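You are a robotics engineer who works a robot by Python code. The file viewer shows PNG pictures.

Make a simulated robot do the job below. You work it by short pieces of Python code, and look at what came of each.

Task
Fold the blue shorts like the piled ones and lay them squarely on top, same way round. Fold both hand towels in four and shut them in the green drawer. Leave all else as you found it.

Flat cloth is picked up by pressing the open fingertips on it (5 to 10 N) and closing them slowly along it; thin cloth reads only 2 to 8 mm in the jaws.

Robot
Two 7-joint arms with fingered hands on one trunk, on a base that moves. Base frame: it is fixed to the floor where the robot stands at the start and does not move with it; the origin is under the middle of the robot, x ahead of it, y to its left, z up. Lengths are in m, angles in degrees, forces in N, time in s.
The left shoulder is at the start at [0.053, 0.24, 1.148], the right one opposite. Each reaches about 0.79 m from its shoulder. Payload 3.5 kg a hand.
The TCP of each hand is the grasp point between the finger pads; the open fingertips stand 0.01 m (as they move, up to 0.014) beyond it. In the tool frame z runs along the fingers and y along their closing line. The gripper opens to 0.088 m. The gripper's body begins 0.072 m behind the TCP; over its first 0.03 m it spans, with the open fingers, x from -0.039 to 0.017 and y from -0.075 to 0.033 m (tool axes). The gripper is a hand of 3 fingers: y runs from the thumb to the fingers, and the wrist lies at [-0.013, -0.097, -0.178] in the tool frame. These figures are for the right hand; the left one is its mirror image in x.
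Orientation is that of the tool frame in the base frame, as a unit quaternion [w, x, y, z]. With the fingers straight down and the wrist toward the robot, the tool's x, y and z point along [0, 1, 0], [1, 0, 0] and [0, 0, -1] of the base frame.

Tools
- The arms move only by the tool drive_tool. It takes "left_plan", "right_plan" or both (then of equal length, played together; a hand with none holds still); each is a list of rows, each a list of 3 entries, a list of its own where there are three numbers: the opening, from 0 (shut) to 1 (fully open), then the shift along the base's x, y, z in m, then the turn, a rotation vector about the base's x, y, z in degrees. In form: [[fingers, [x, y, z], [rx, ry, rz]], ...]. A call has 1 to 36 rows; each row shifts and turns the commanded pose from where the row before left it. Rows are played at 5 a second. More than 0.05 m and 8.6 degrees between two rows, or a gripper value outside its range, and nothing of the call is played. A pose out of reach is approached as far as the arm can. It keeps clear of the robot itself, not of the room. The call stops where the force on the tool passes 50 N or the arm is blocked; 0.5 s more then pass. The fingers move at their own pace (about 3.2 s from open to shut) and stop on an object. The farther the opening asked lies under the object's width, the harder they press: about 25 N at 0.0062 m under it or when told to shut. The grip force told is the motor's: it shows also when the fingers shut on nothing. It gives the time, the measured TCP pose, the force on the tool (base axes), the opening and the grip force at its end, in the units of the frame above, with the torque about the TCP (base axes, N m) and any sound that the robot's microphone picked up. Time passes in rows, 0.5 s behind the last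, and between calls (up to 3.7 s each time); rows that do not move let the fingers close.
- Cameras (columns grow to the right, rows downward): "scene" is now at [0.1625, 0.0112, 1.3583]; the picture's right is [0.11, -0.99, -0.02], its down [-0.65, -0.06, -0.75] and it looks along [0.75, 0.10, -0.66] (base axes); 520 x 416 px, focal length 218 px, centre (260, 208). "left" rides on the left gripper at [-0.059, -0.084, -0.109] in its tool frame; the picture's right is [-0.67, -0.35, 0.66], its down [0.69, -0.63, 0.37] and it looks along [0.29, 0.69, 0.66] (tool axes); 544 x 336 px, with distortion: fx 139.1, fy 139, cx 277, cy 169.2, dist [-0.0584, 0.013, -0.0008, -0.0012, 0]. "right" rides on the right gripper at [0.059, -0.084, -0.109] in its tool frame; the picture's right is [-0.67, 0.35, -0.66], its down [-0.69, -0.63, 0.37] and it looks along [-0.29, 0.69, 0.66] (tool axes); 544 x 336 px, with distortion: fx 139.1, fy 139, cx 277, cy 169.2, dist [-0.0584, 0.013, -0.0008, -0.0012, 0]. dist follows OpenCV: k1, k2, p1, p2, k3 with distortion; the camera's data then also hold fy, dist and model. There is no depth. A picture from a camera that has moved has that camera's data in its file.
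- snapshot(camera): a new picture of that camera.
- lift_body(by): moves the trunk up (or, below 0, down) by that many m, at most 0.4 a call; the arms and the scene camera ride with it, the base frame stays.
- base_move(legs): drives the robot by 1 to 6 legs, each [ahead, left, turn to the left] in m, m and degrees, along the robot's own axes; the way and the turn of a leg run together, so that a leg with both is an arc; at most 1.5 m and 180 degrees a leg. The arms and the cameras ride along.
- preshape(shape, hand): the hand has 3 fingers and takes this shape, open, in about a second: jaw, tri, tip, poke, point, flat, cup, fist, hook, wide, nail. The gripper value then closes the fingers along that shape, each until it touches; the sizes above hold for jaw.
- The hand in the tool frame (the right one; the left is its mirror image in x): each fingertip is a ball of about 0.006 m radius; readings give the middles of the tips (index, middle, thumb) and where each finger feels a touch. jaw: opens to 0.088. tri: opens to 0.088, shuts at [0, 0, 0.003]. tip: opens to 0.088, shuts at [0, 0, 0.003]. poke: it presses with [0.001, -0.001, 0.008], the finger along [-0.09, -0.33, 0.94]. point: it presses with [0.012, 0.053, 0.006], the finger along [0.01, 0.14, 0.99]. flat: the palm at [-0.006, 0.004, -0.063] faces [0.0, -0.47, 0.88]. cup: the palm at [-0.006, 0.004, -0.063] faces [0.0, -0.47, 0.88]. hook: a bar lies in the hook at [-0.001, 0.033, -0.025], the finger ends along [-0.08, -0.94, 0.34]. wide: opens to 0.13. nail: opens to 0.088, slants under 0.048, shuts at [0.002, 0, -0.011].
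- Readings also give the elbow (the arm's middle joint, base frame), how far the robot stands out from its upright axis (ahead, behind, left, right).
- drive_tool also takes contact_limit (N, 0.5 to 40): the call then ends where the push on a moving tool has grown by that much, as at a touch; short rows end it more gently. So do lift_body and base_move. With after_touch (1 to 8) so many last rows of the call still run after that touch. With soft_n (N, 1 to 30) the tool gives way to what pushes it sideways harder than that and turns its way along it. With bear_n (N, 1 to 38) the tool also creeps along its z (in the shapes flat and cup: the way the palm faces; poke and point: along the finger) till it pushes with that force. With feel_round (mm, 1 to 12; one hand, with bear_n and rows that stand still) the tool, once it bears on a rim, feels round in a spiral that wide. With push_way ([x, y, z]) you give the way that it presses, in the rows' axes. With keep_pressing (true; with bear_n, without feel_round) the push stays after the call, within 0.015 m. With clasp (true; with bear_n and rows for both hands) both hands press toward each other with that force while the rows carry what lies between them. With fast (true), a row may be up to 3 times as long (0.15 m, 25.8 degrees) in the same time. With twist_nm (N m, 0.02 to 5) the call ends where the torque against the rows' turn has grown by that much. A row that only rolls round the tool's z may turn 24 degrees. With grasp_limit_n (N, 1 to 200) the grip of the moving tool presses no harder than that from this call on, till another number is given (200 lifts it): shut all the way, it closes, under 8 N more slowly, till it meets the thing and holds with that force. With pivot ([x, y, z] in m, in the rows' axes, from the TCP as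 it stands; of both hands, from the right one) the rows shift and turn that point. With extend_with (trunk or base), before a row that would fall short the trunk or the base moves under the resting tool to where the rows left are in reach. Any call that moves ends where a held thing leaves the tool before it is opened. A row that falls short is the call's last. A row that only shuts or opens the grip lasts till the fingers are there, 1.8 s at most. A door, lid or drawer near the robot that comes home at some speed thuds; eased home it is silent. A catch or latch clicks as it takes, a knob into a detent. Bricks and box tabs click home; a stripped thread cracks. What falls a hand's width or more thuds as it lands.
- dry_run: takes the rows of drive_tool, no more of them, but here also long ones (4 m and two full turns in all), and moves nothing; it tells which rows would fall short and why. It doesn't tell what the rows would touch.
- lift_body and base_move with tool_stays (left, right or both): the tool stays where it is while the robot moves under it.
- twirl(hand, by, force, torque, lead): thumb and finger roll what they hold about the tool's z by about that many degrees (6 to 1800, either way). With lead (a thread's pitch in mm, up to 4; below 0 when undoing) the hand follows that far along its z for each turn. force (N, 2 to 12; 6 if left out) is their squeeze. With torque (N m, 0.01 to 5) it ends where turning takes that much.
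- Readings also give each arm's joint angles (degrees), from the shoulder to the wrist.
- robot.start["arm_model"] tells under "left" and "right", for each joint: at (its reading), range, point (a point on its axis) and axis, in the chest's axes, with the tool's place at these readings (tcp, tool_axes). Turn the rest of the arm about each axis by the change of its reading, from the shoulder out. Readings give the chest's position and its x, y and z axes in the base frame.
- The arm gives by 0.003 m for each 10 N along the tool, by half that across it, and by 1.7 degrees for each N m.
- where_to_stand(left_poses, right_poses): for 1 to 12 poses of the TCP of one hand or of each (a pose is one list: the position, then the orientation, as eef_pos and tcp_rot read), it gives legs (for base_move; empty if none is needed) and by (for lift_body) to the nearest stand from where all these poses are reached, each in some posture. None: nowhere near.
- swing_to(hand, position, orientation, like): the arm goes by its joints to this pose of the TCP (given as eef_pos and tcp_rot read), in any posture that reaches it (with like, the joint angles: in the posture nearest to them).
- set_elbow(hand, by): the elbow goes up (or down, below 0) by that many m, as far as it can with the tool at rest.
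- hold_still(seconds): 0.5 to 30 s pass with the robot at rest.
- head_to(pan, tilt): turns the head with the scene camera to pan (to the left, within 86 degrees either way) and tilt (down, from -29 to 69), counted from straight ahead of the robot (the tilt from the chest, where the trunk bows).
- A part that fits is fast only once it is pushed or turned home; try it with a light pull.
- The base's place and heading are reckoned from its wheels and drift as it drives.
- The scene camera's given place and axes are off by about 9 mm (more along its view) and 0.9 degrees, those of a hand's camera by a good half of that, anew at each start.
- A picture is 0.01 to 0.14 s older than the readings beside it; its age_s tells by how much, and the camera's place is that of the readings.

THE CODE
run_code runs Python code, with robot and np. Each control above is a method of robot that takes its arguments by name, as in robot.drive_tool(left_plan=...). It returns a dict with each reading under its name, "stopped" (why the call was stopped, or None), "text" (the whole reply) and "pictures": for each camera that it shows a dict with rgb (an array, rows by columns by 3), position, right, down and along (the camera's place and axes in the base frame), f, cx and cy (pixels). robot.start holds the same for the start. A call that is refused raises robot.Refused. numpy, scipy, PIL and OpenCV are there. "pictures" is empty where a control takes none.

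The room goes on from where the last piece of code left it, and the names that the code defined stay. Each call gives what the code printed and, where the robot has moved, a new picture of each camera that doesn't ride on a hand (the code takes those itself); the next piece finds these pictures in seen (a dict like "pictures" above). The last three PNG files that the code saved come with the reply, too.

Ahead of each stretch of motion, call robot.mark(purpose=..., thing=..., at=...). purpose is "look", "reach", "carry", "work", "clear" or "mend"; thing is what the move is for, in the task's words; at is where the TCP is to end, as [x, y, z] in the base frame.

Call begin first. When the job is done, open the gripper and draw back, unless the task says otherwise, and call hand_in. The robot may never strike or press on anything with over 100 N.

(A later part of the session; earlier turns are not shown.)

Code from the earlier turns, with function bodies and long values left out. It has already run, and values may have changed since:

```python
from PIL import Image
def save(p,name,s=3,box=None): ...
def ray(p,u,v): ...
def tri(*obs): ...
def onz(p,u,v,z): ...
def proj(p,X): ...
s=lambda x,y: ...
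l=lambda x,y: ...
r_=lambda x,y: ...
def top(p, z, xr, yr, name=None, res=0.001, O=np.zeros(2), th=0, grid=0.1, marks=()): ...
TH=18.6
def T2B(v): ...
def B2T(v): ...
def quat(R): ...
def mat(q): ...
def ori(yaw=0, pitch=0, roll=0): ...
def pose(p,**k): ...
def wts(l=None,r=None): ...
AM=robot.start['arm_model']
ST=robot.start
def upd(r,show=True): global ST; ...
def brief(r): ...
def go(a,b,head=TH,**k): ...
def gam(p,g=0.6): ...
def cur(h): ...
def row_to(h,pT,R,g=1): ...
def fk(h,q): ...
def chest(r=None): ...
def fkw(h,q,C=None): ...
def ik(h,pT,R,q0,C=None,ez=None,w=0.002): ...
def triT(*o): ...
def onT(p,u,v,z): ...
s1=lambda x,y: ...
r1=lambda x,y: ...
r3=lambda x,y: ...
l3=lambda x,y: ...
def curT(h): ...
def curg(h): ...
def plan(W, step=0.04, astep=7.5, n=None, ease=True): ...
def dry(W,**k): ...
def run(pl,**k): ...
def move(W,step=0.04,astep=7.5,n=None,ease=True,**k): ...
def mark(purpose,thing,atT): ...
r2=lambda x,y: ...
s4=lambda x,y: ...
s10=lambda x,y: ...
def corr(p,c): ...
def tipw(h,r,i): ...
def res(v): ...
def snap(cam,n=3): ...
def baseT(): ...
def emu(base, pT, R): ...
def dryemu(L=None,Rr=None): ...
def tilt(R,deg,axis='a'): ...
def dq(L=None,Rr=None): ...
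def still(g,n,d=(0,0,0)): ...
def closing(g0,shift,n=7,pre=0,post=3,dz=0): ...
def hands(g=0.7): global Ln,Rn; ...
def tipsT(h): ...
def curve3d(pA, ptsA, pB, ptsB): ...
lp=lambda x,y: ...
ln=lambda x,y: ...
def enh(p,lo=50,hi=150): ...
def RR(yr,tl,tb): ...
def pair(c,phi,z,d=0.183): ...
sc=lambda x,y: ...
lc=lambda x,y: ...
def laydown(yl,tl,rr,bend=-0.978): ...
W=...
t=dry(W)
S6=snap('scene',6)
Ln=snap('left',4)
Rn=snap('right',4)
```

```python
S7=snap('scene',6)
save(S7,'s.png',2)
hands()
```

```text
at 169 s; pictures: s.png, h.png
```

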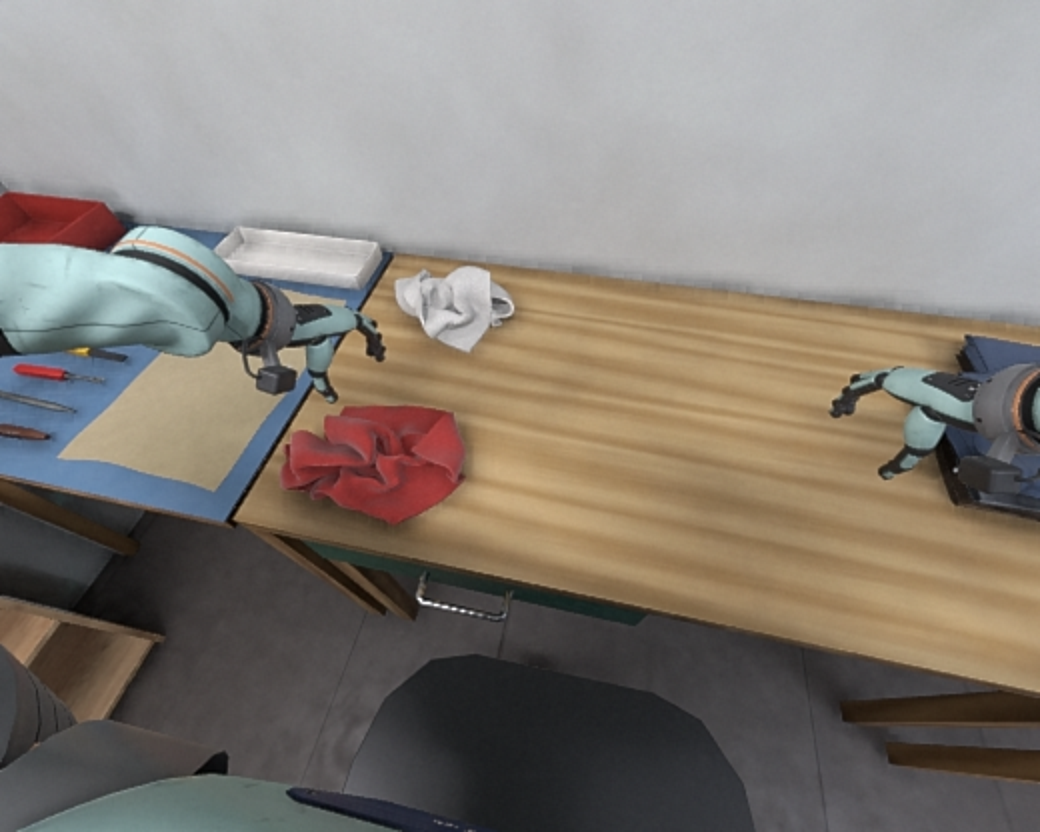

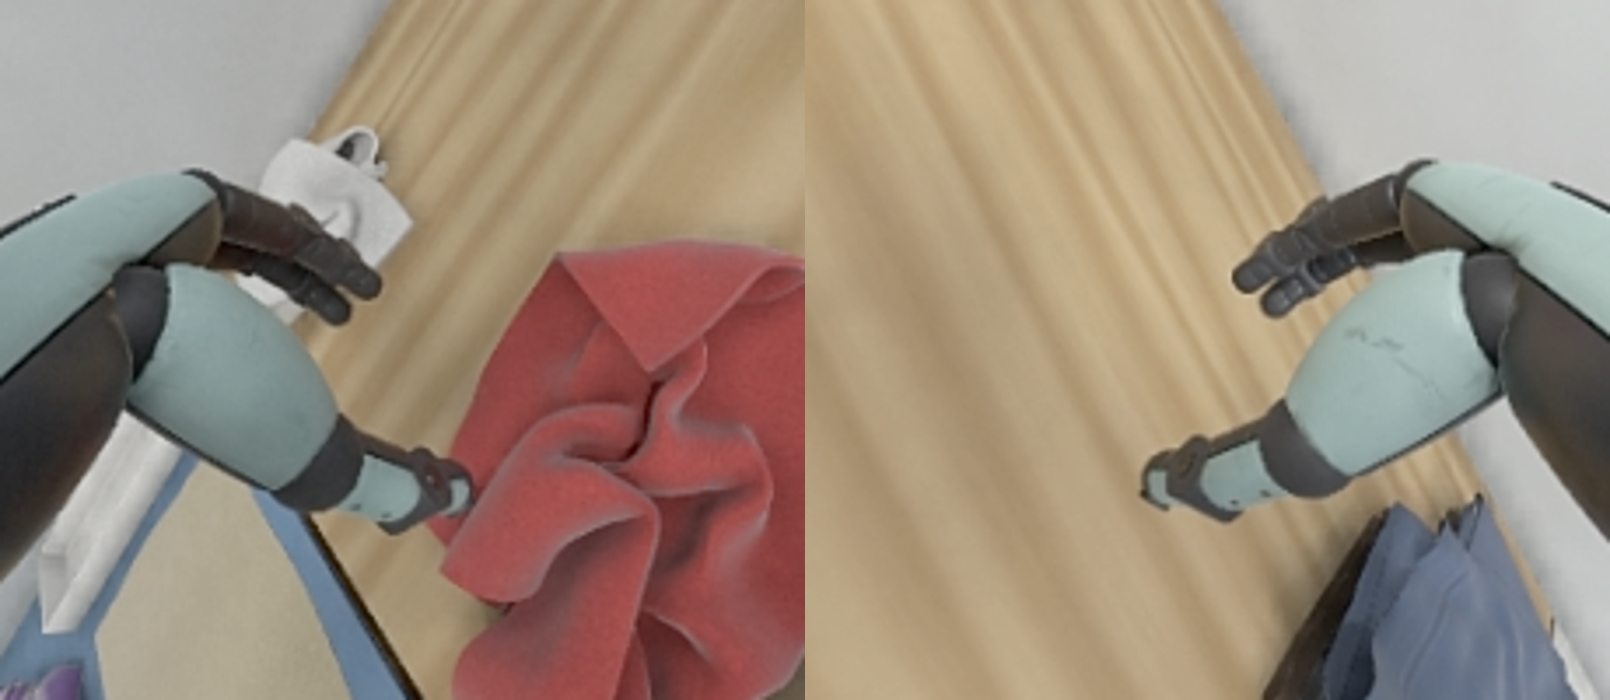

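```python
Ln=snap('left',8)
save(gam(Ln,0.7),'l.png',7,(270,130,470,336))
save(gam(S7,0.7),'s.png',11,(130,180,245,275))
I1=top(gam(Ln,0.7),0.82,(0.64,0.94),(-0.12,0.24),res=0.0005,th=TH,grid=0.05)
I2=top(gam(S7,0.7),0.82,(0.64,0.94),(-0.12,0.24),res=0.0005,th=TH,grid=0.05)
I=Image.new('RGB',(I1.width*2,I1.height));I.paste(I1,(0,0));I.paste(I2,(I1.width,0));I.save('t.png')
print(B2T(Ln['position']),B2T(S7['position']))
```

```text
[0.71984233 0.00460586 1.06243915] [ 0.52034742 -0.23089396  1.33703846]
at 169 s; pictures: l.png, s.png, t.png
```

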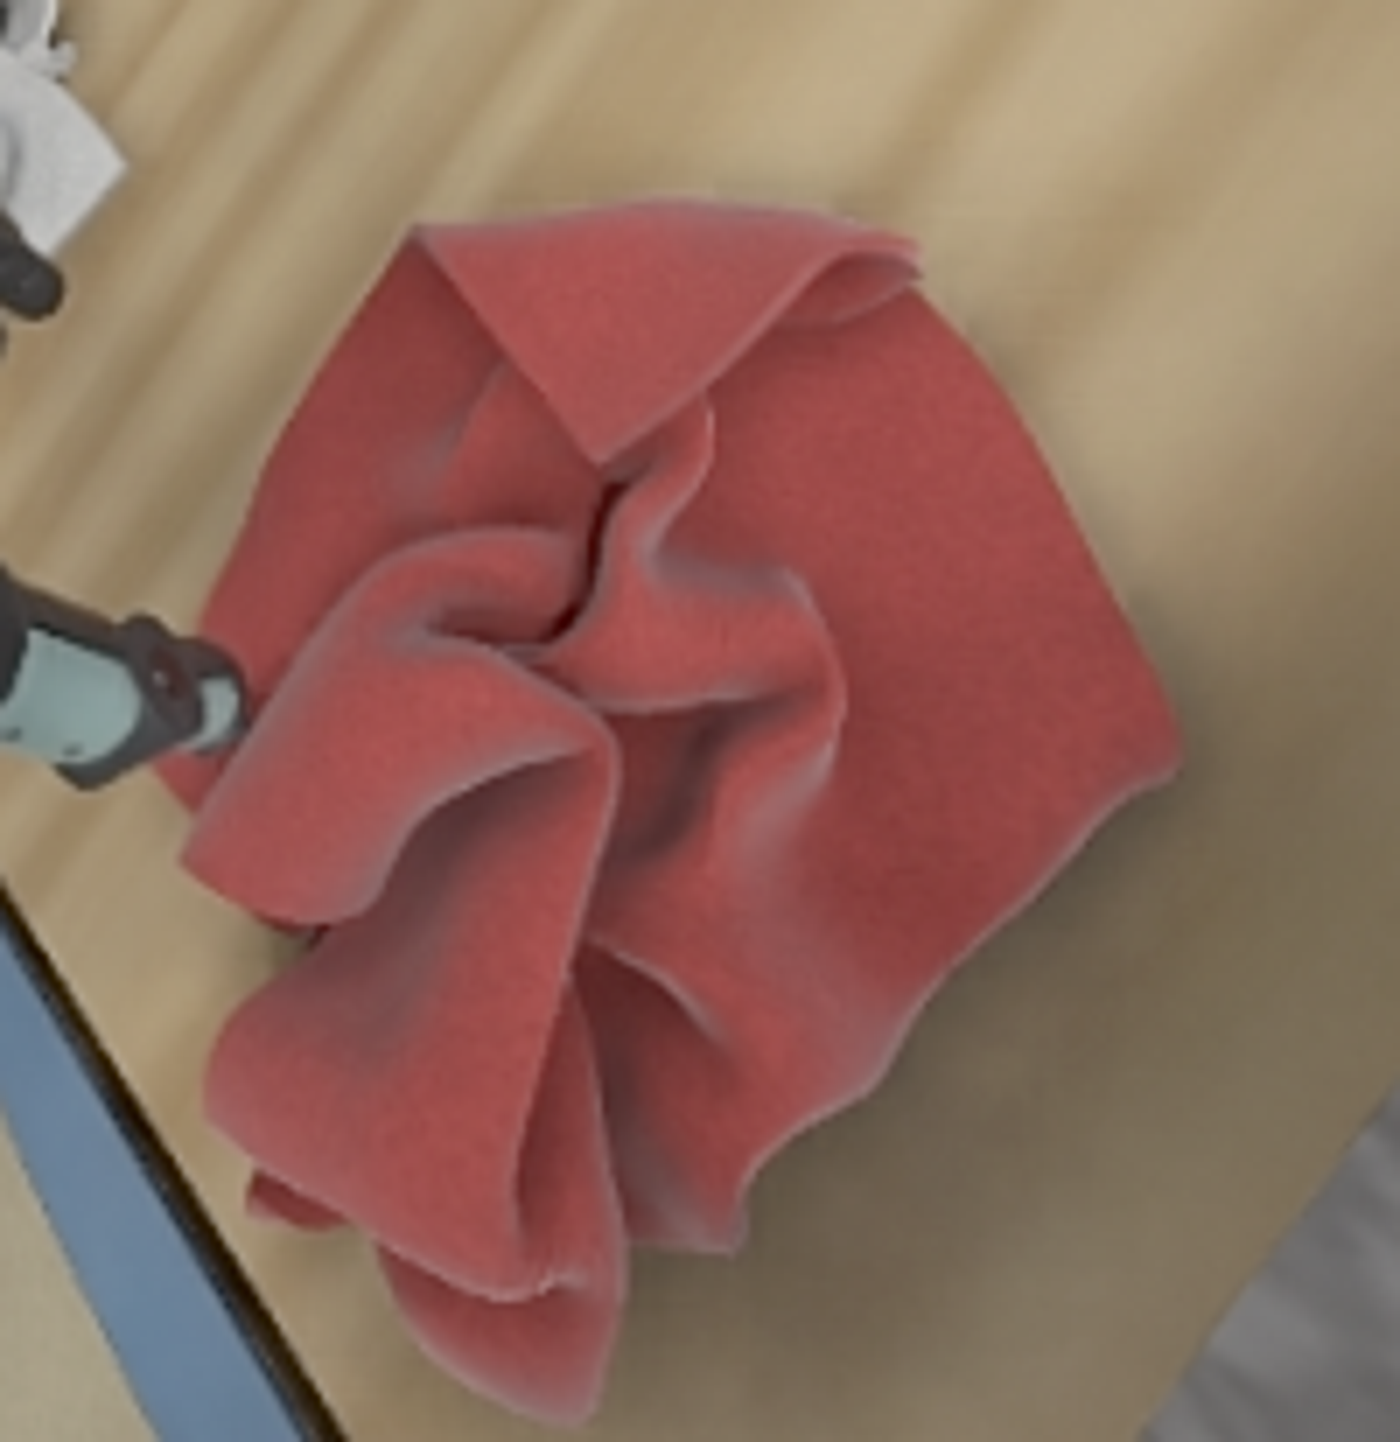

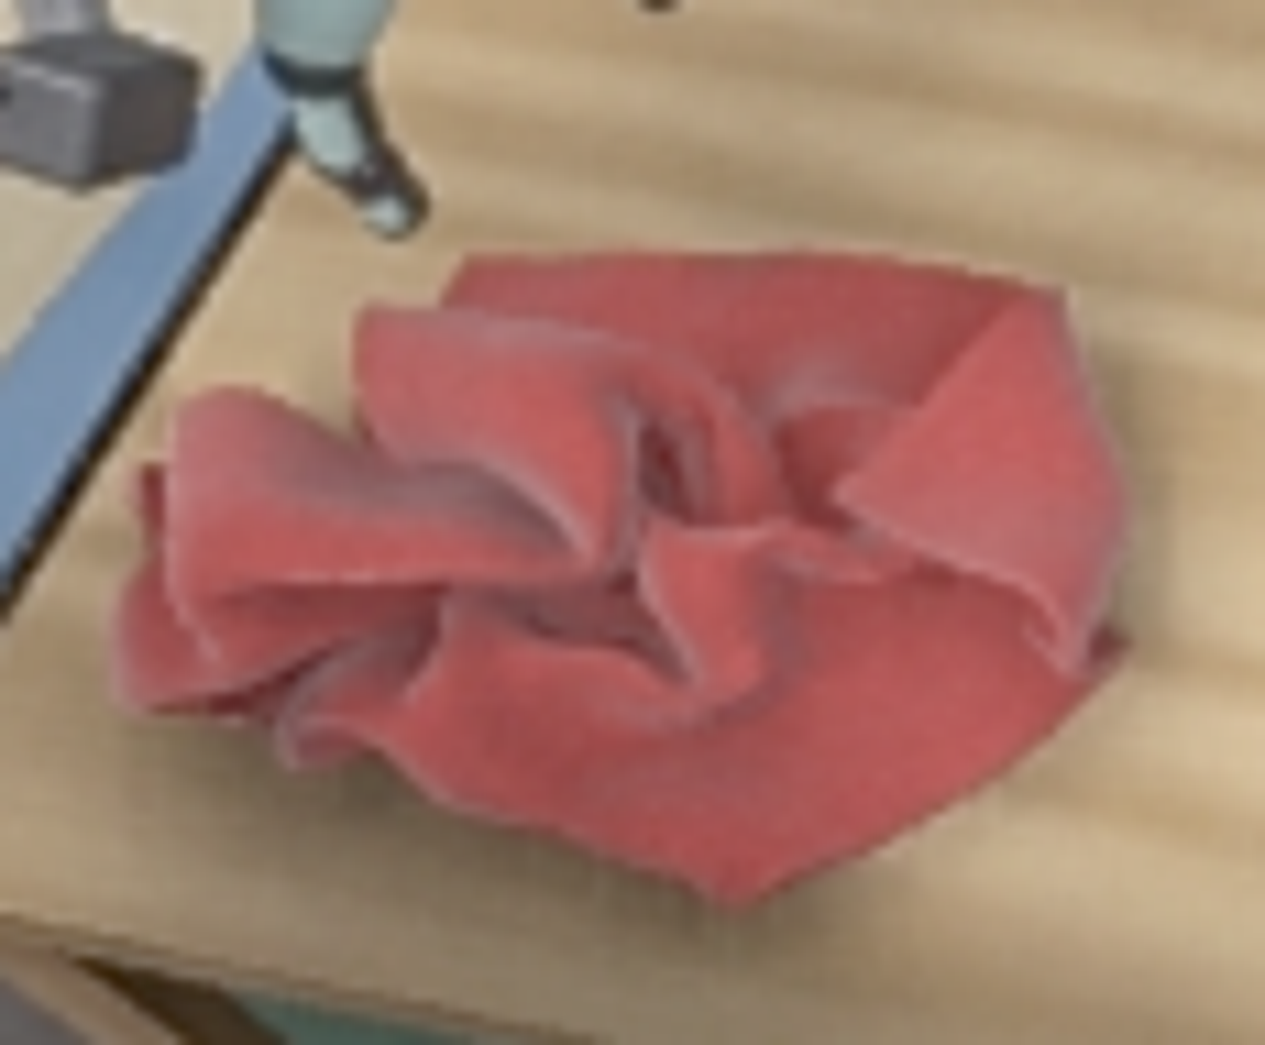

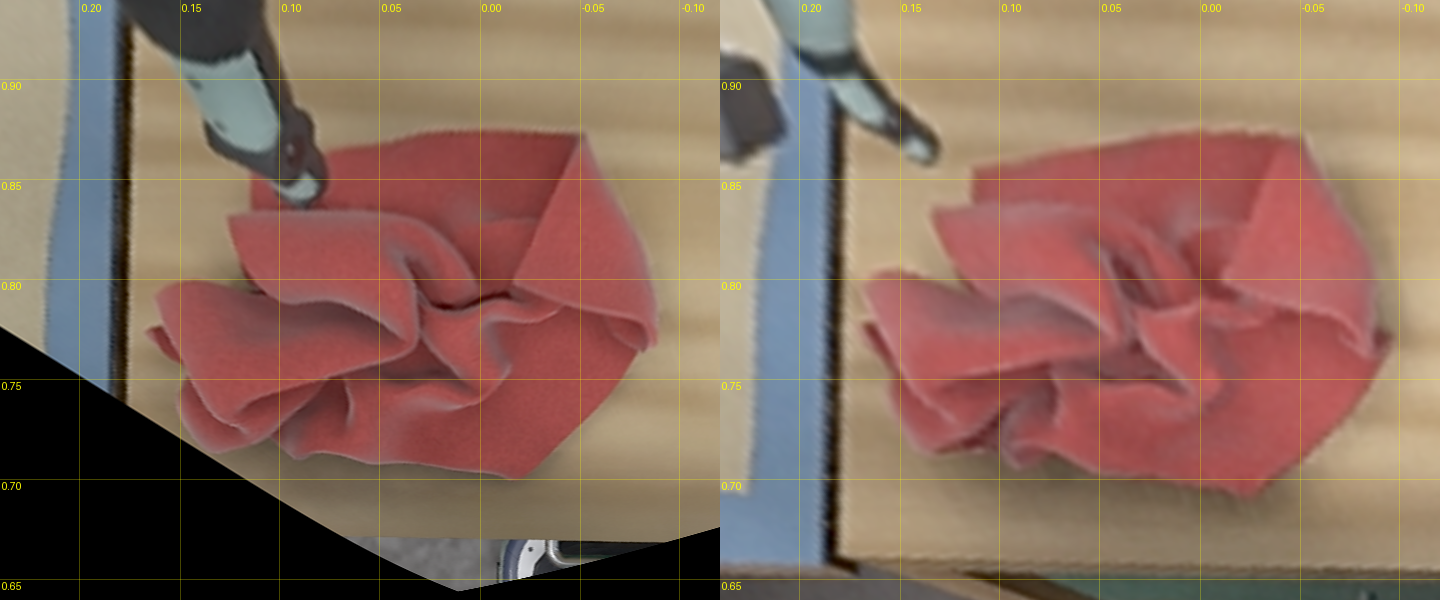

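```python
def px(u,v,s,o): return (o[0]+(u+0.5)/s-0.5,o[1]+(v+0.5)/s-0.5)
F={'A':((598,460),(838,492)),'P':((418,228),(1058,290)),'Q':((918,245),(1075,675)),'Q2':((850,255),(1040,600)),'D':((180,858),(360,310)),'B':((1180,765),(740,905)),'E':((735,1250),(290,765)),'F':((250,1210),(140,465)),'G':((605,735),(600,575)),'H':((510,1295),(200,600)),'I':((590,1420),(125,700)),'J':((790,572),(740,690)),'K':((708,400),(880,575))}
for k,(l,s) in F.items(): print(k,triT((Ln,*px(*l,7,(270,130))),(S7,*px(*s,11,(130,180)))))
print('C',onT(S7,*px(465,255,11,(130,180)),0.803))
Rn=snap('right',6)
save(gam(Rn,0.7),'r.png',3)
```

```text
A (array([ 0.7956, -0.0162,  0.83  ]), [0.0001, 0.0001])
P (array([ 0.8696, -0.0509,  0.8231]), [0.0, 0.0])
Q (array([ 0.7646, -0.0862,  0.82  ]), [0.0029, 0.0029])
Q2 (array([ 0.7732, -0.0759,  0.8344]), [0.0005, 0.0005])
D (array([0.8143, 0.109 , 0.8546]), [0.0019, 0.0019])
B (array([ 0.6984, -0.0187,  0.8021]), [0.0002, 0.0002])
E (array([0.7097, 0.0958, 0.8122]), [0.001, 0.001])
F (array([0.77  , 0.1565, 0.8358]), [0.0004, 0.0004])
G (array([0.7652, 0.0333, 0.8288]), [0.0019, 0.0019])
H (array([0.7295, 0.1124, 0.8528]), [0.0008, 0.0008])
I (array([0.7126, 0.1309, 0.8286]), [0.0022, 0.0022])
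J (array([ 0.7495, -0.0112,  0.8233]), [0.0076, 0.0076])
K (array([ 0.7783, -0.036 ,  0.8324]), [0.0045, 0.0045])
C [0.8668 0.1253 0.803 ]
at 169 s; pictures: r.png
```

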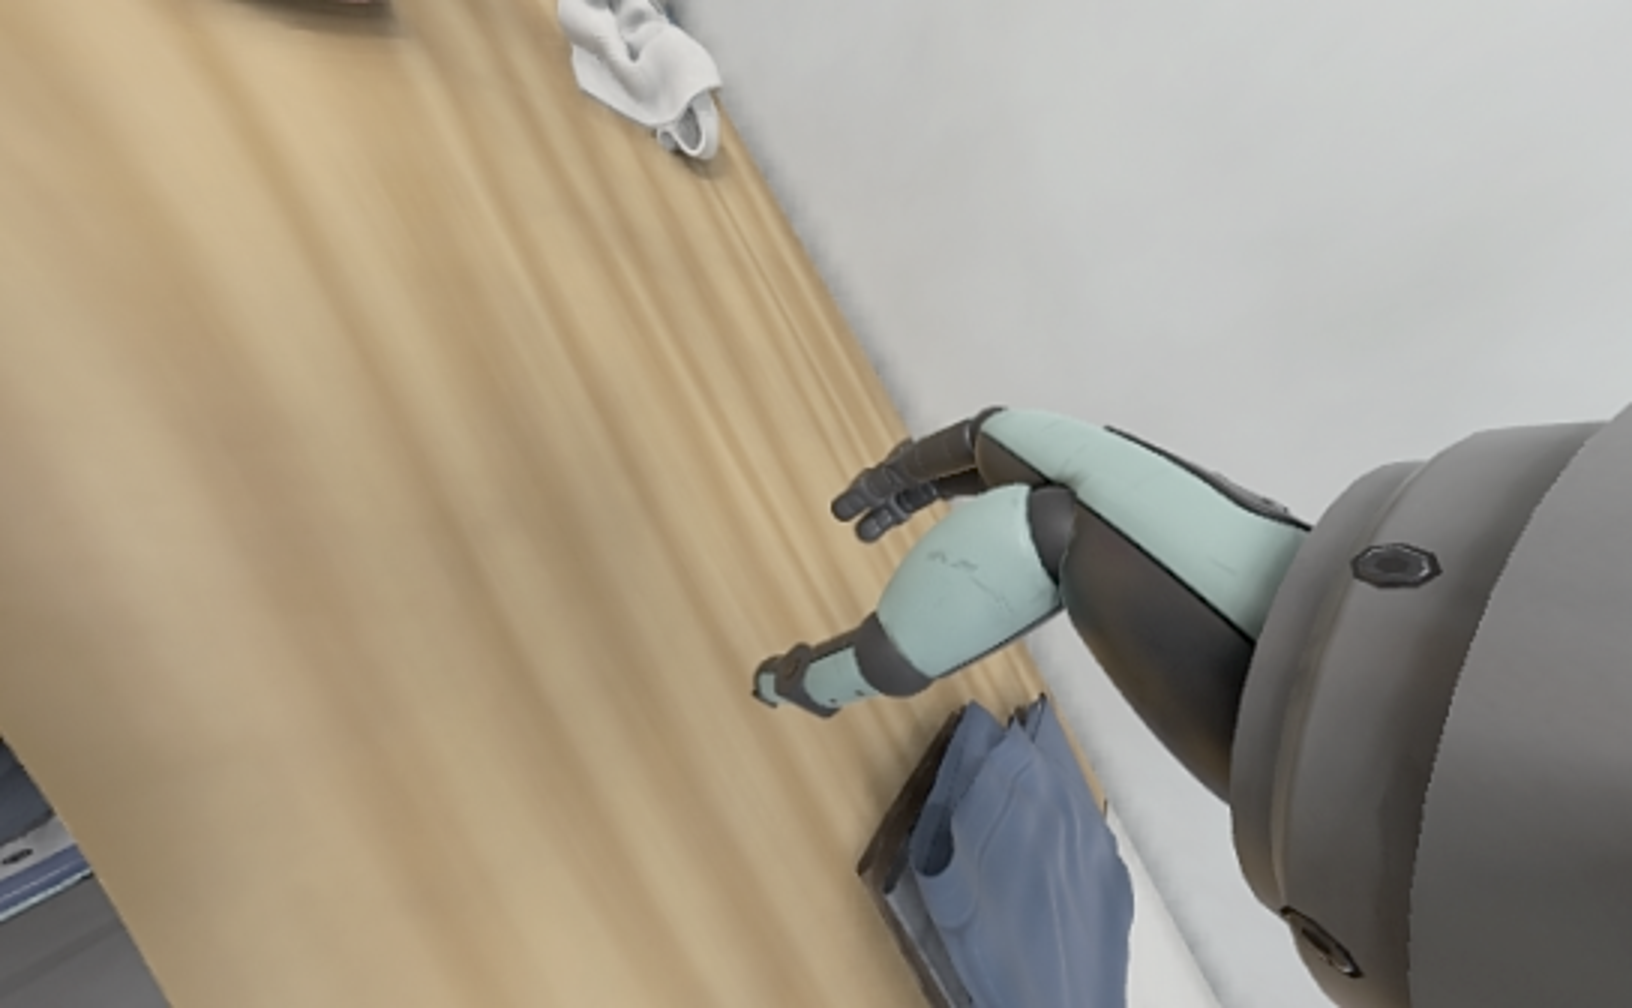

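```python
print(AM['left']['range']);print(AM['right']['range']);print(ST['left_joint angles'],ST['right_joint angles'])
b0=(0.38,-0.251,0)
for yaw in (-70,-90,-105):
  for t in (20,30):
    print('L',yaw,t,dq([(b0,[0.81,-0.035,0.83],ori(yaw,t))]))
for yaw in (60,75,90):
  for t in (-15,-30,-40):
    print('R',yaw,t,dq(None,[(b0,[0.81,-0.035,0.83],ori(yaw,t))]))
print([k for k in ST.keys()])
print(tipsT('left'),curT('left'))
```

```text
[[-66.0, 170.0], [-23.0, 147.0], [-147.0, 147.0], [2.0, 144.0], [-164.0, 164.0], [-164.0, 164.0], [-172.0, 172.0]]
[[-66.0, 170.0], [-23.0, 147.0], [-147.0, 147.0], [2.0, 144.0], [-164.0, 164.0], [-164.0, 164.0], [-172.0, 172.0]]
[80.8, 99.4, -82.6, 133.5, 77.0, -49.7, 61.7] [32.0, 80.2, -20.6, 130.3, 86.3, -77.4, 57.2]
L -70 20 ok
L -70 30 ok
L -90 20 ok
L -90 30 ok
L -105 20 ok
L -105 30 ok
R 60 -15 ok
R 60 -30 r r1 robot's body 0.026
R 60 -40 r r1 robot's body 0.054
R 75 -15 ok
R 75 -30 r r1 robot's body 0.029
R 75 -40 r r1 robot's body 0.056
R 90 -15 ok
R 90 -30 r r1 robot's body 0.03
R 90 -40 r r1 robot's body 0.056
['stopped', 'text', 't', 'left_eef_pos', 'left_tcp_rot', 'left_force', 'left_wrist_torque', 'left_opening', 'left_grip_force', 'left_shape', 'left_fingertips', 'left_joint angles', 'left_elbow', 'right_eef_pos', 'right_tcp_rot', 'right_force', 'right_wrist_torque', 'right_opening', 'right_grip_force', 'right_shape', 'right_fingertips', 'right_joint angles', 'right_elbow', 'trunk travel left (down, up)', 'robot x, y, heading', 'stands out', 'chest position', 'chest axes', 'head pan, tilt', 'pictures']
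[array([0.84175384, 0.01277874, 0.95493767]), array([0.84770331, 0.02828212, 0.95635861]), array([0.77406431, 0.04276714, 0.95705972])] [0.8094121 0.0302083 0.9598   ]
at 169 s; pictures: scene
```

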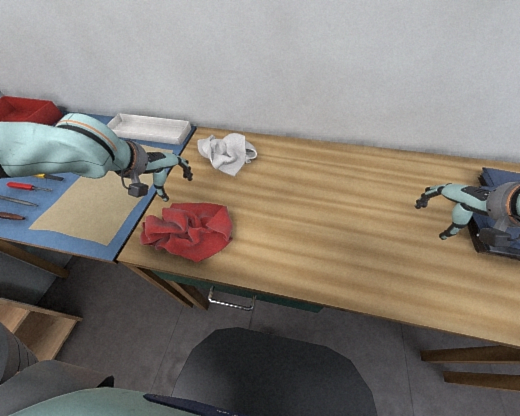

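```python
Rg=ori(-100,32)
def tcp_for_thumb(pt,R,g):
    off=np.array([0,-(0.007+0.043*g),0.002]);return np.array(pt)-B2T(R@off)
pre=tcp_for_thumb([0.811,-0.008,0.856],Rg,0.45);print(pre)
W={'left':[([0.81,-0.01,0.915],ori(-75,20),0.5),(pre,Rg,0.45)]}
t=dry(W)
if t.startswith('every'):
    mark('reach','red hand towel',[0.808,-0.04,0.826]);move(W)
    print(tipsT('left'))
    Ln=snap('left',4);S=snap('scene',4)
    save(gam(Ln,0.7),'l.png',6,(220,130,420,310));save(gam(S,0.7),'s.png',9,(130,150,270,275))
```

```text
[ 0.80730369 -0.02896284  0.87165947]
13 rows: every row is in reach
t 172.1 stopped None
left T [ 0.8073 -0.0293  0.8719] F [ 0.3 -0.4 -0.5] open 0.0389 grip 0.0 elb [0.579 0.228 1.026] q [36.6, 61.6, -37.0, 85.7, 164.1, -89.3, -67.4]
right T [ 0.8185 -0.5194  0.961 ] F [-0.3  0.7  0.5] open 0.0639 grip 0.1 elb [ 0.534 -0.775  1.109] q [32.0, 80.4, -20.5, 130.5, 86.5, -77.4, 57.3]
   left joints allow a turn about the tool's z of : [20.0, -70.0]
[array([ 0.79786424, -0.05150334,  0.88246081]), array([ 0.81196446, -0.05388179,  0.88380874]), array([ 0.81152998, -0.00917283,  0.85524198])]
at 172 s; pictures: scene, l.png, s.png
```

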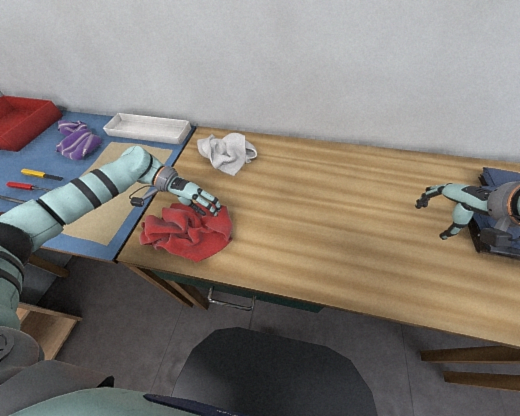

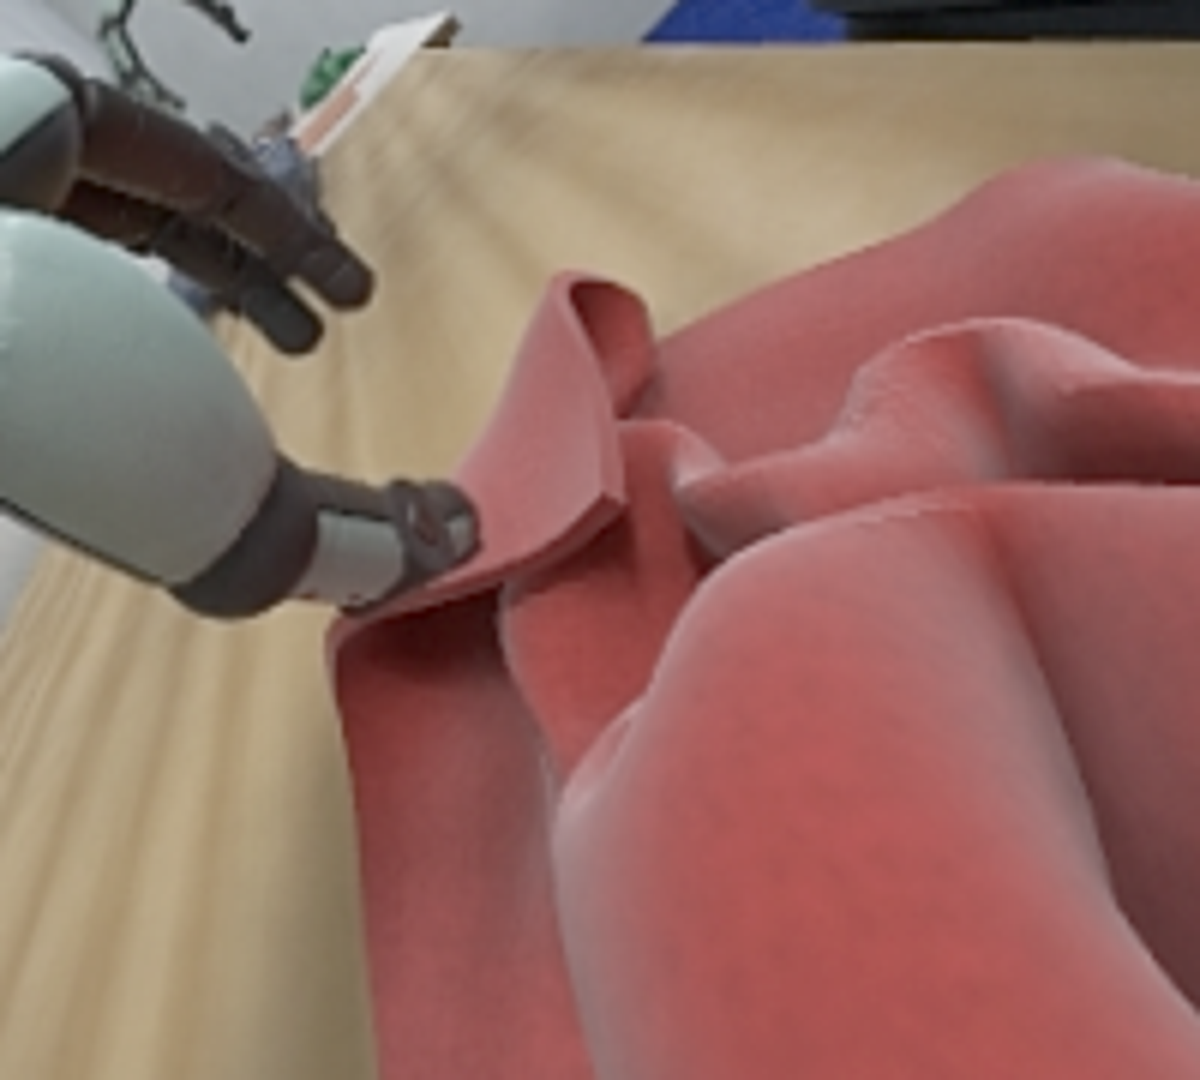

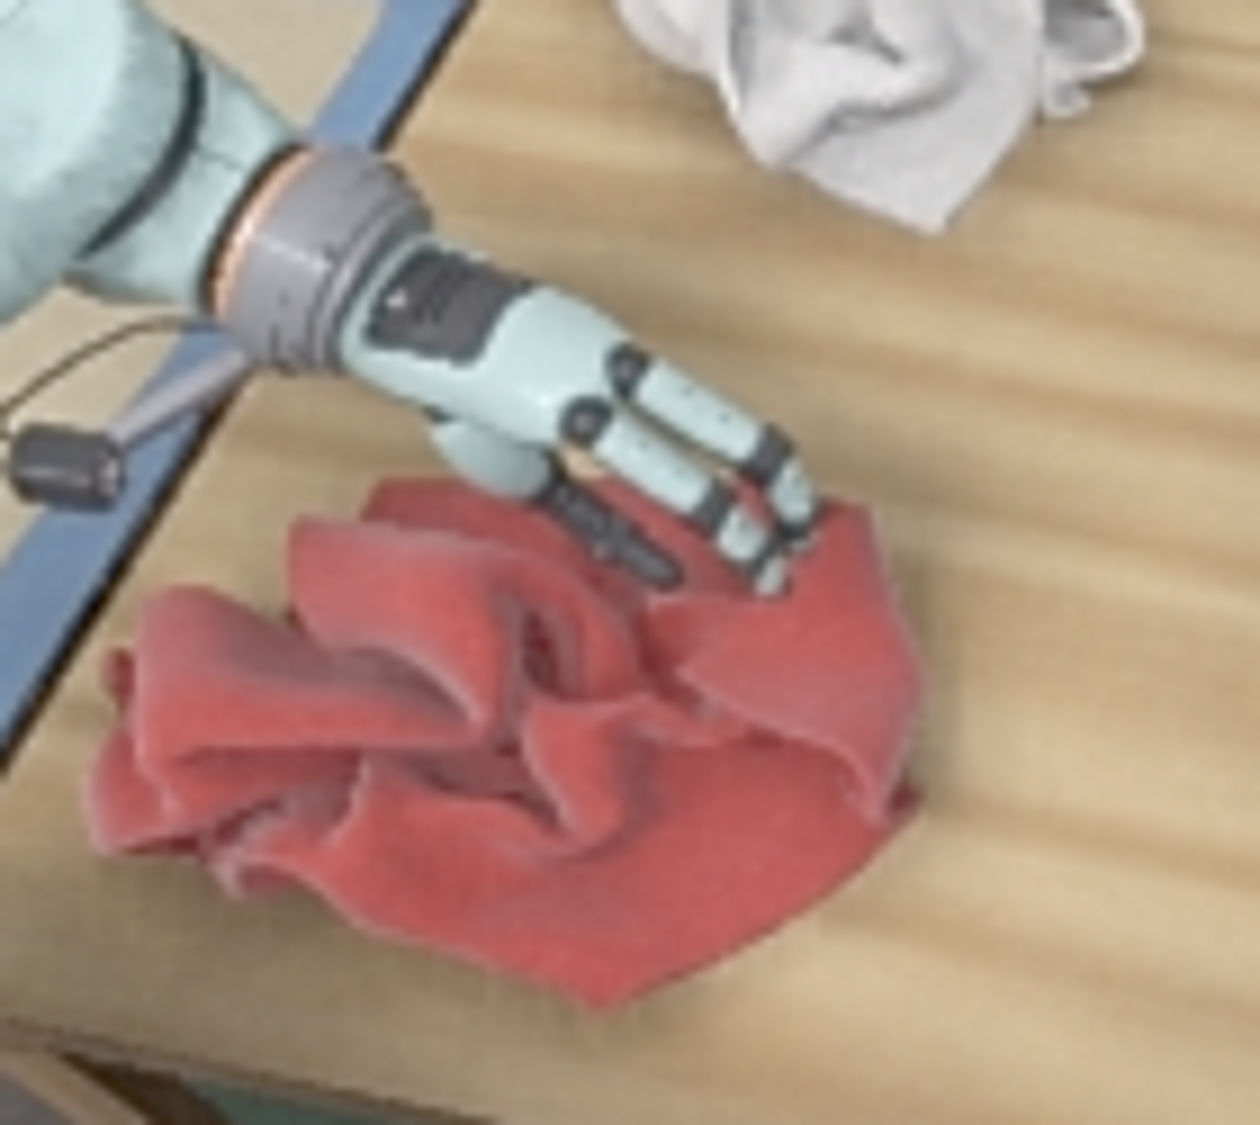

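```python
print(triT((Ln,*px(608,492,6,(220,130))),(S7,*px(838,492,11,(130,180)))))
p1=tcp_for_thumb([0.808,-0.008,0.822],Rg,0.45);p2=tcp_for_thumb([0.806,-0.032,0.819],Rg,0.45)
W={'left':[(p1,Rg,0.45),(p2,Rg,0.45)]}
mark('reach','red hand towel',p2);move(W,step=0.012)
print(tipsT('left'))
Ln=snap('left',4);S=snap('scene',4)
save(gam(Ln,0.7),'l.png',6,(220,130,420,310));save(gam(S,0.7),'s.png',9,(130,150,270,275))
```

```text
(array([ 0.7924, -0.0191,  0.8368]), [0.0005, 0.0005])
t 174.5 stopped None
left T [ 0.8032 -0.0524  0.8342] F [-0.5  0.2 -1.3] open 0.0389 grip 0.1 elb [0.571 0.2   0.976] q [30.9, 51.1, -28.3, 83.9, 152.6, -92.5, -62.6]
right T [ 0.8182 -0.5194  0.9609] F [-0.2  0.8  0.4] open 0.0639 grip 0.0 elb [ 0.534 -0.775  1.109] q [31.9, 80.3, -20.6, 130.4, 86.3, -77.4, 57.2]
   left joints allow a turn about the tool's z of : [40.0, -70.0]
[array([ 0.79401813, -0.07476421,  0.84463983]), array([ 0.8081437 , -0.07702232,  0.84592799]), array([ 0.80721017, -0.03212787,  0.8176657 ])]
at 174 s; pictures: scene, l.png, s.png
```

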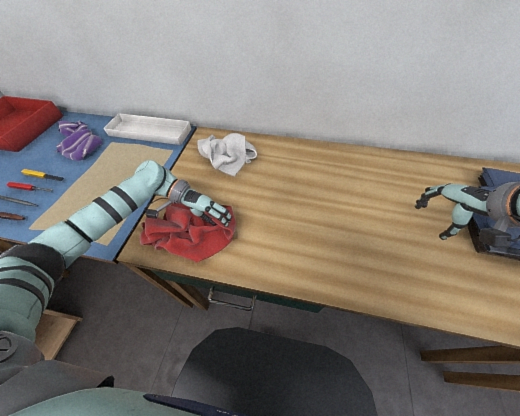

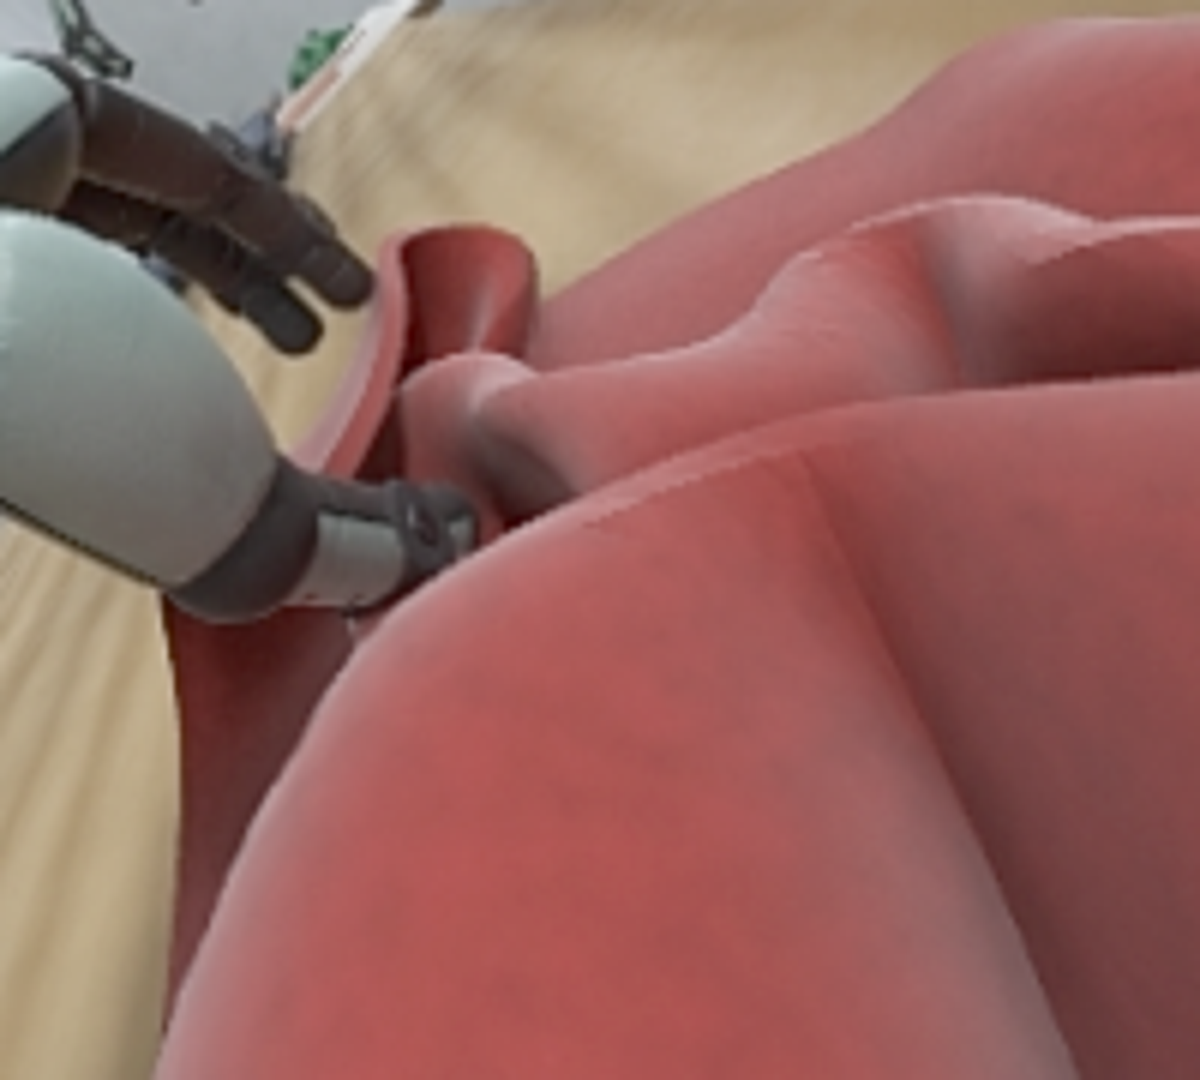

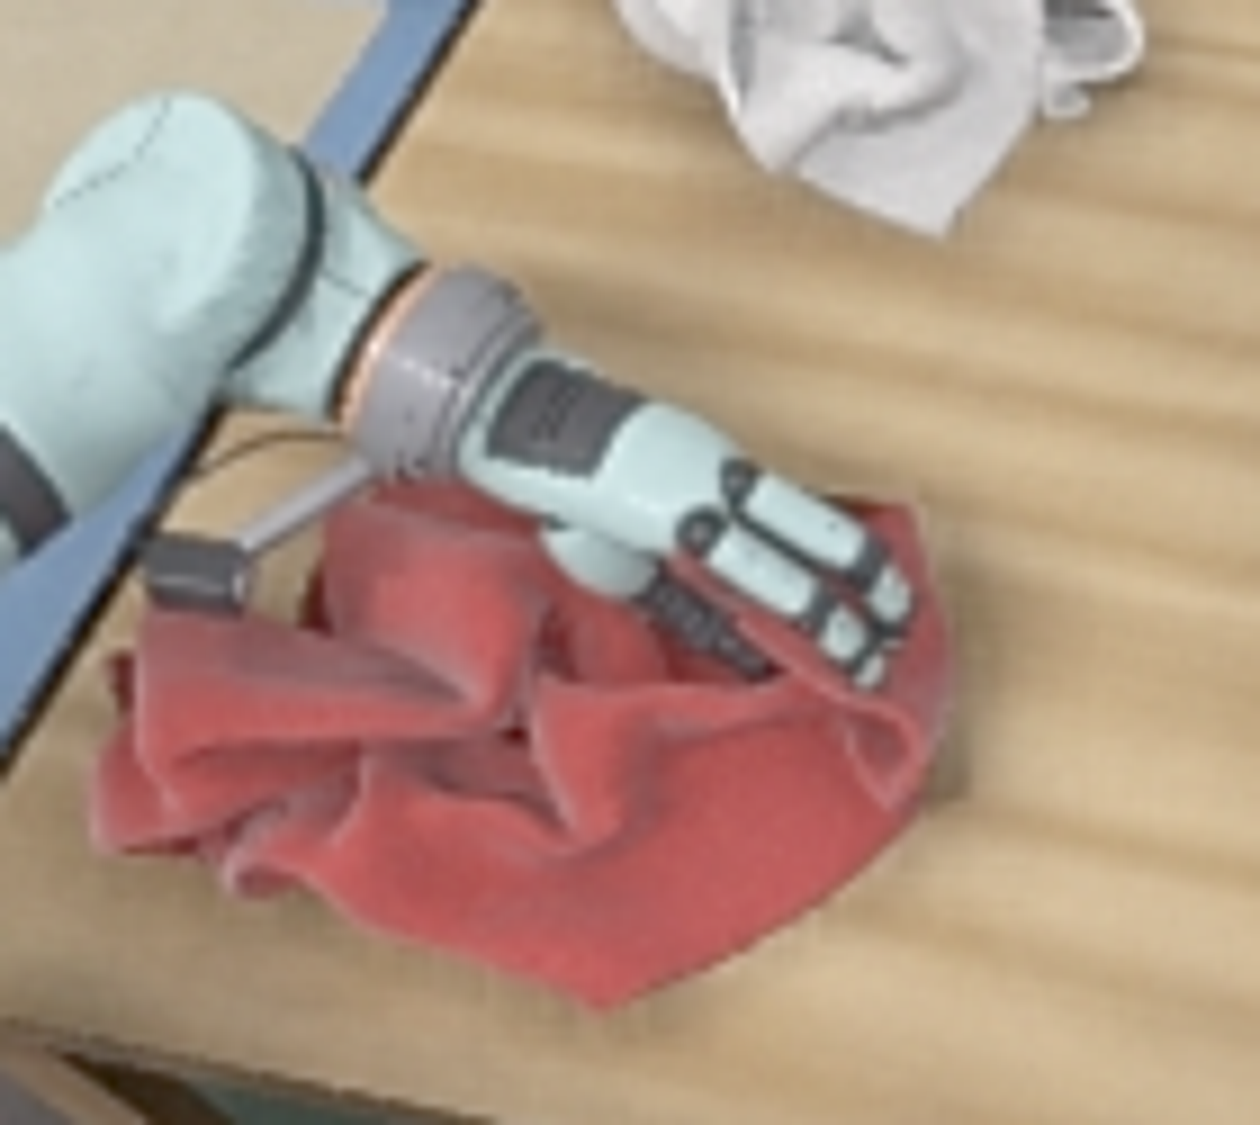

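```python
W={'left':[([0.80,-0.07,0.95],ori(-85,25),0),([0.82,-0.15,1.12],RR(-40,-40,0),0),([0.85,-0.22,1.30],RR(0,-65,0),0)]}
t=dry(W)
mark('reach','red hand towel',[0.804,-0.041,0.843])
c=curT('left')
run({'left_plan':closing(0.45,np.array([0.804,-0.041,0.843])-c,n=6,post=3)})
Ln=snap('left',3);S=snap('scene',3)
save(gam(Ln,0.7),'l.png',5,(220,130,420,310));save(gam(S,0.7),'s.png',7,(130,150,270,275))
```

```text
18 rows: every row is in reach
t 176.7 stopped None
left T [ 0.8031 -0.0409  0.8433] F [ 0.  -0.2 -1.3] open 0.0046 grip 25.3 elb [0.569 0.206 0.983] q [30.7, 52.8, -27.5, 84.2, 154.5, -93.8, -62.1]
right T [ 0.8182 -0.5194  0.9609] F [-0.1  0.9  0.4] open 0.0639 grip 0.2 elb [ 0.534 -0.775  1.109] q [31.9, 80.3, -20.6, 130.4, 86.3, -77.4, 57.2]
   left_mean force : [0.11, -0.19, -1.15]
   right_mean force : [-0.45, 0.74, 0.44]
   left joints allow a turn about the tool's z of : [30.0, -70.0]
at 177 s; pictures: scene, l.png, s.png
```

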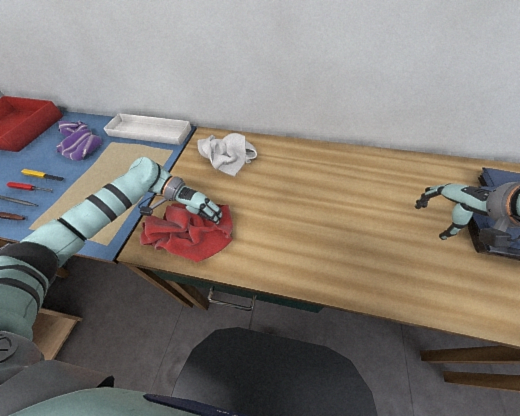

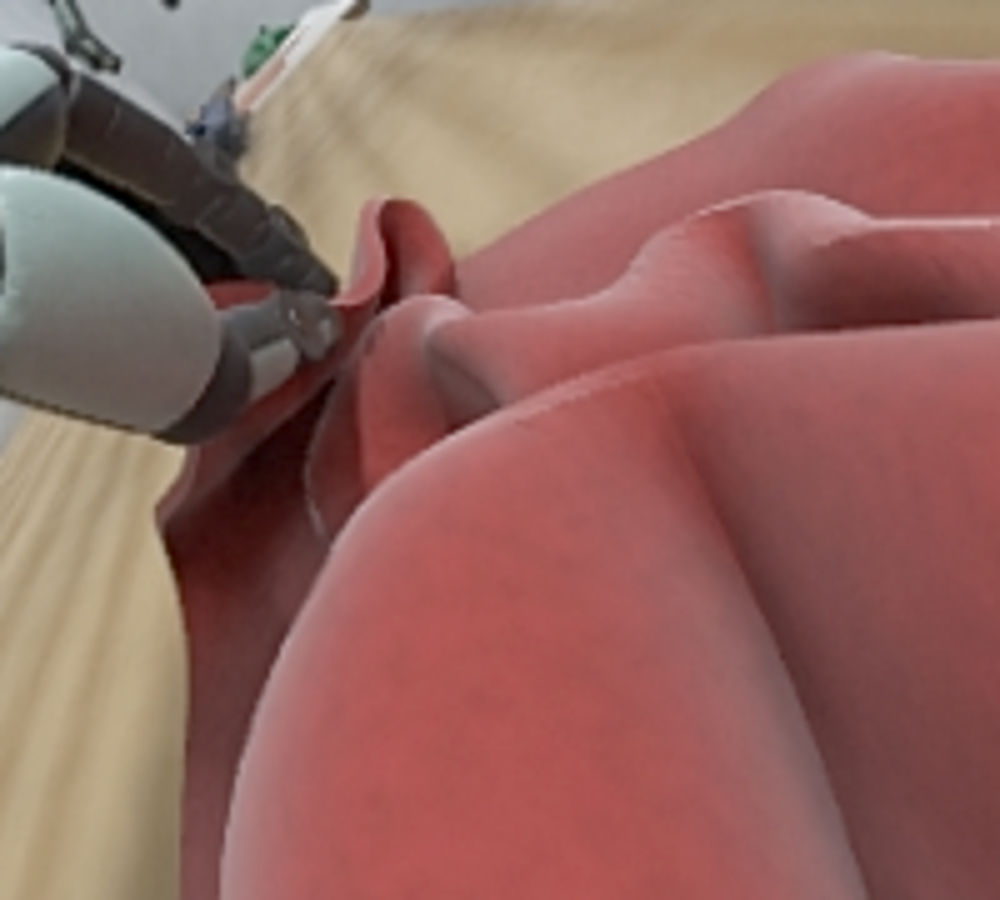

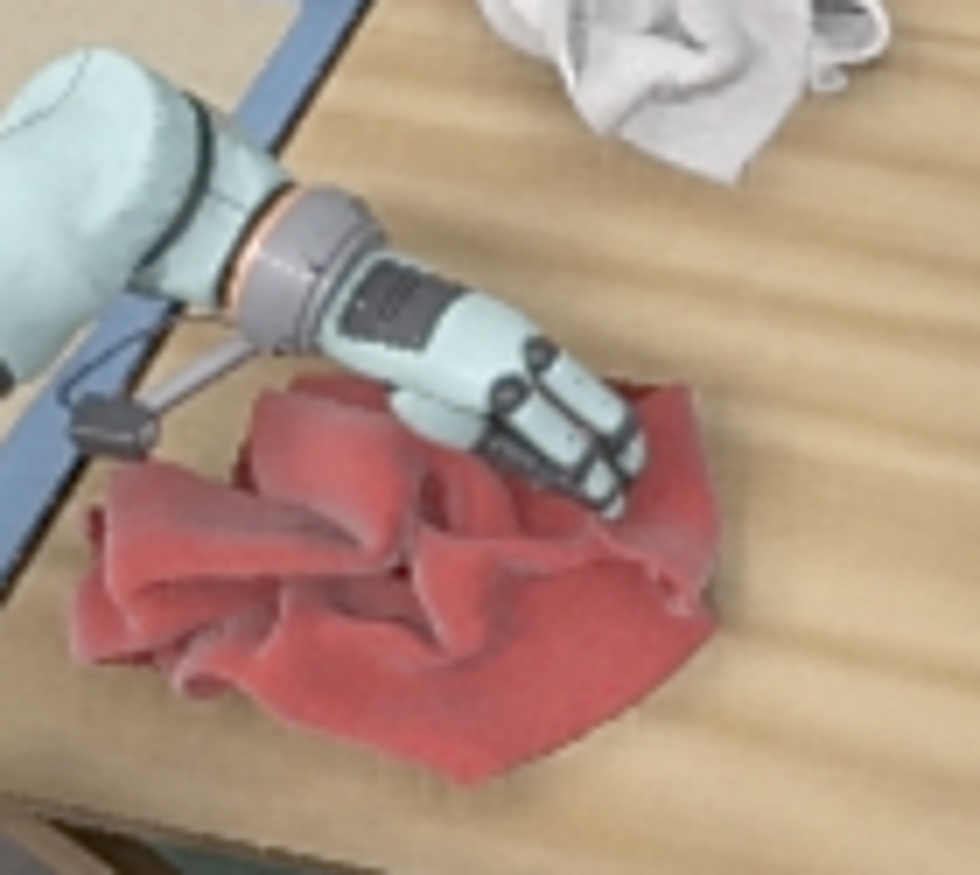

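```python
W={'left':[([0.80,-0.07,0.95],ori(-85,25),0),([0.82,-0.15,1.12],RR(-40,-40,0),0),([0.85,-0.22,1.30],RR(0,-65,0),0)],
   'right':[([0.815,-0.51,0.965],RR(17,10,0),0.7),([0.81,-0.49,0.975],RR(10,35,0),0.7),([0.80,-0.46,0.99],RR(0,60,-10),0.7)]}
t=dry(W,step=0.03)
if t.startswith('every'):
    mark('carry','red hand towel',[0.85,-0.22,1.30]);move(W,step=0.03)
    Ln=snap('left',3);Rn=snap('right',3);S=snap('scene',4)
    save(gam(Ln,0.7),'l.png',2.5);save(gam(Rn,0.7),'r.png',2.5);save(gam(S,0.7),'s.png',2.5)
```

```text
19 rows: every row is in reach
t 181.5 stopped None
left T [ 0.8507 -0.2209  1.2994] F [ 0.7  0.1 -1.3] open 0.0016 grip 25.1 elb [0.655 0.191 1.248] q [96.9, 71.0, -47.1, 115.6, 100.3, -55.1, 119.5]
right T [ 0.8001 -0.4603  0.9897] F [ 0.4 -1.5  0. ] open 0.0639 grip 0.1 elb [ 0.44  -0.755  1.   ] q [0.8, 61.1, 1.6, 128.8, 95.7, -37.3, 49.4]
   left joints allow a turn about the tool's z of : [140.0, -80.0]
   right joints allow a turn about the tool's z of : [130.0, -90.0]
at 182 s; pictures: scene, l.png, r.png, s.png
```

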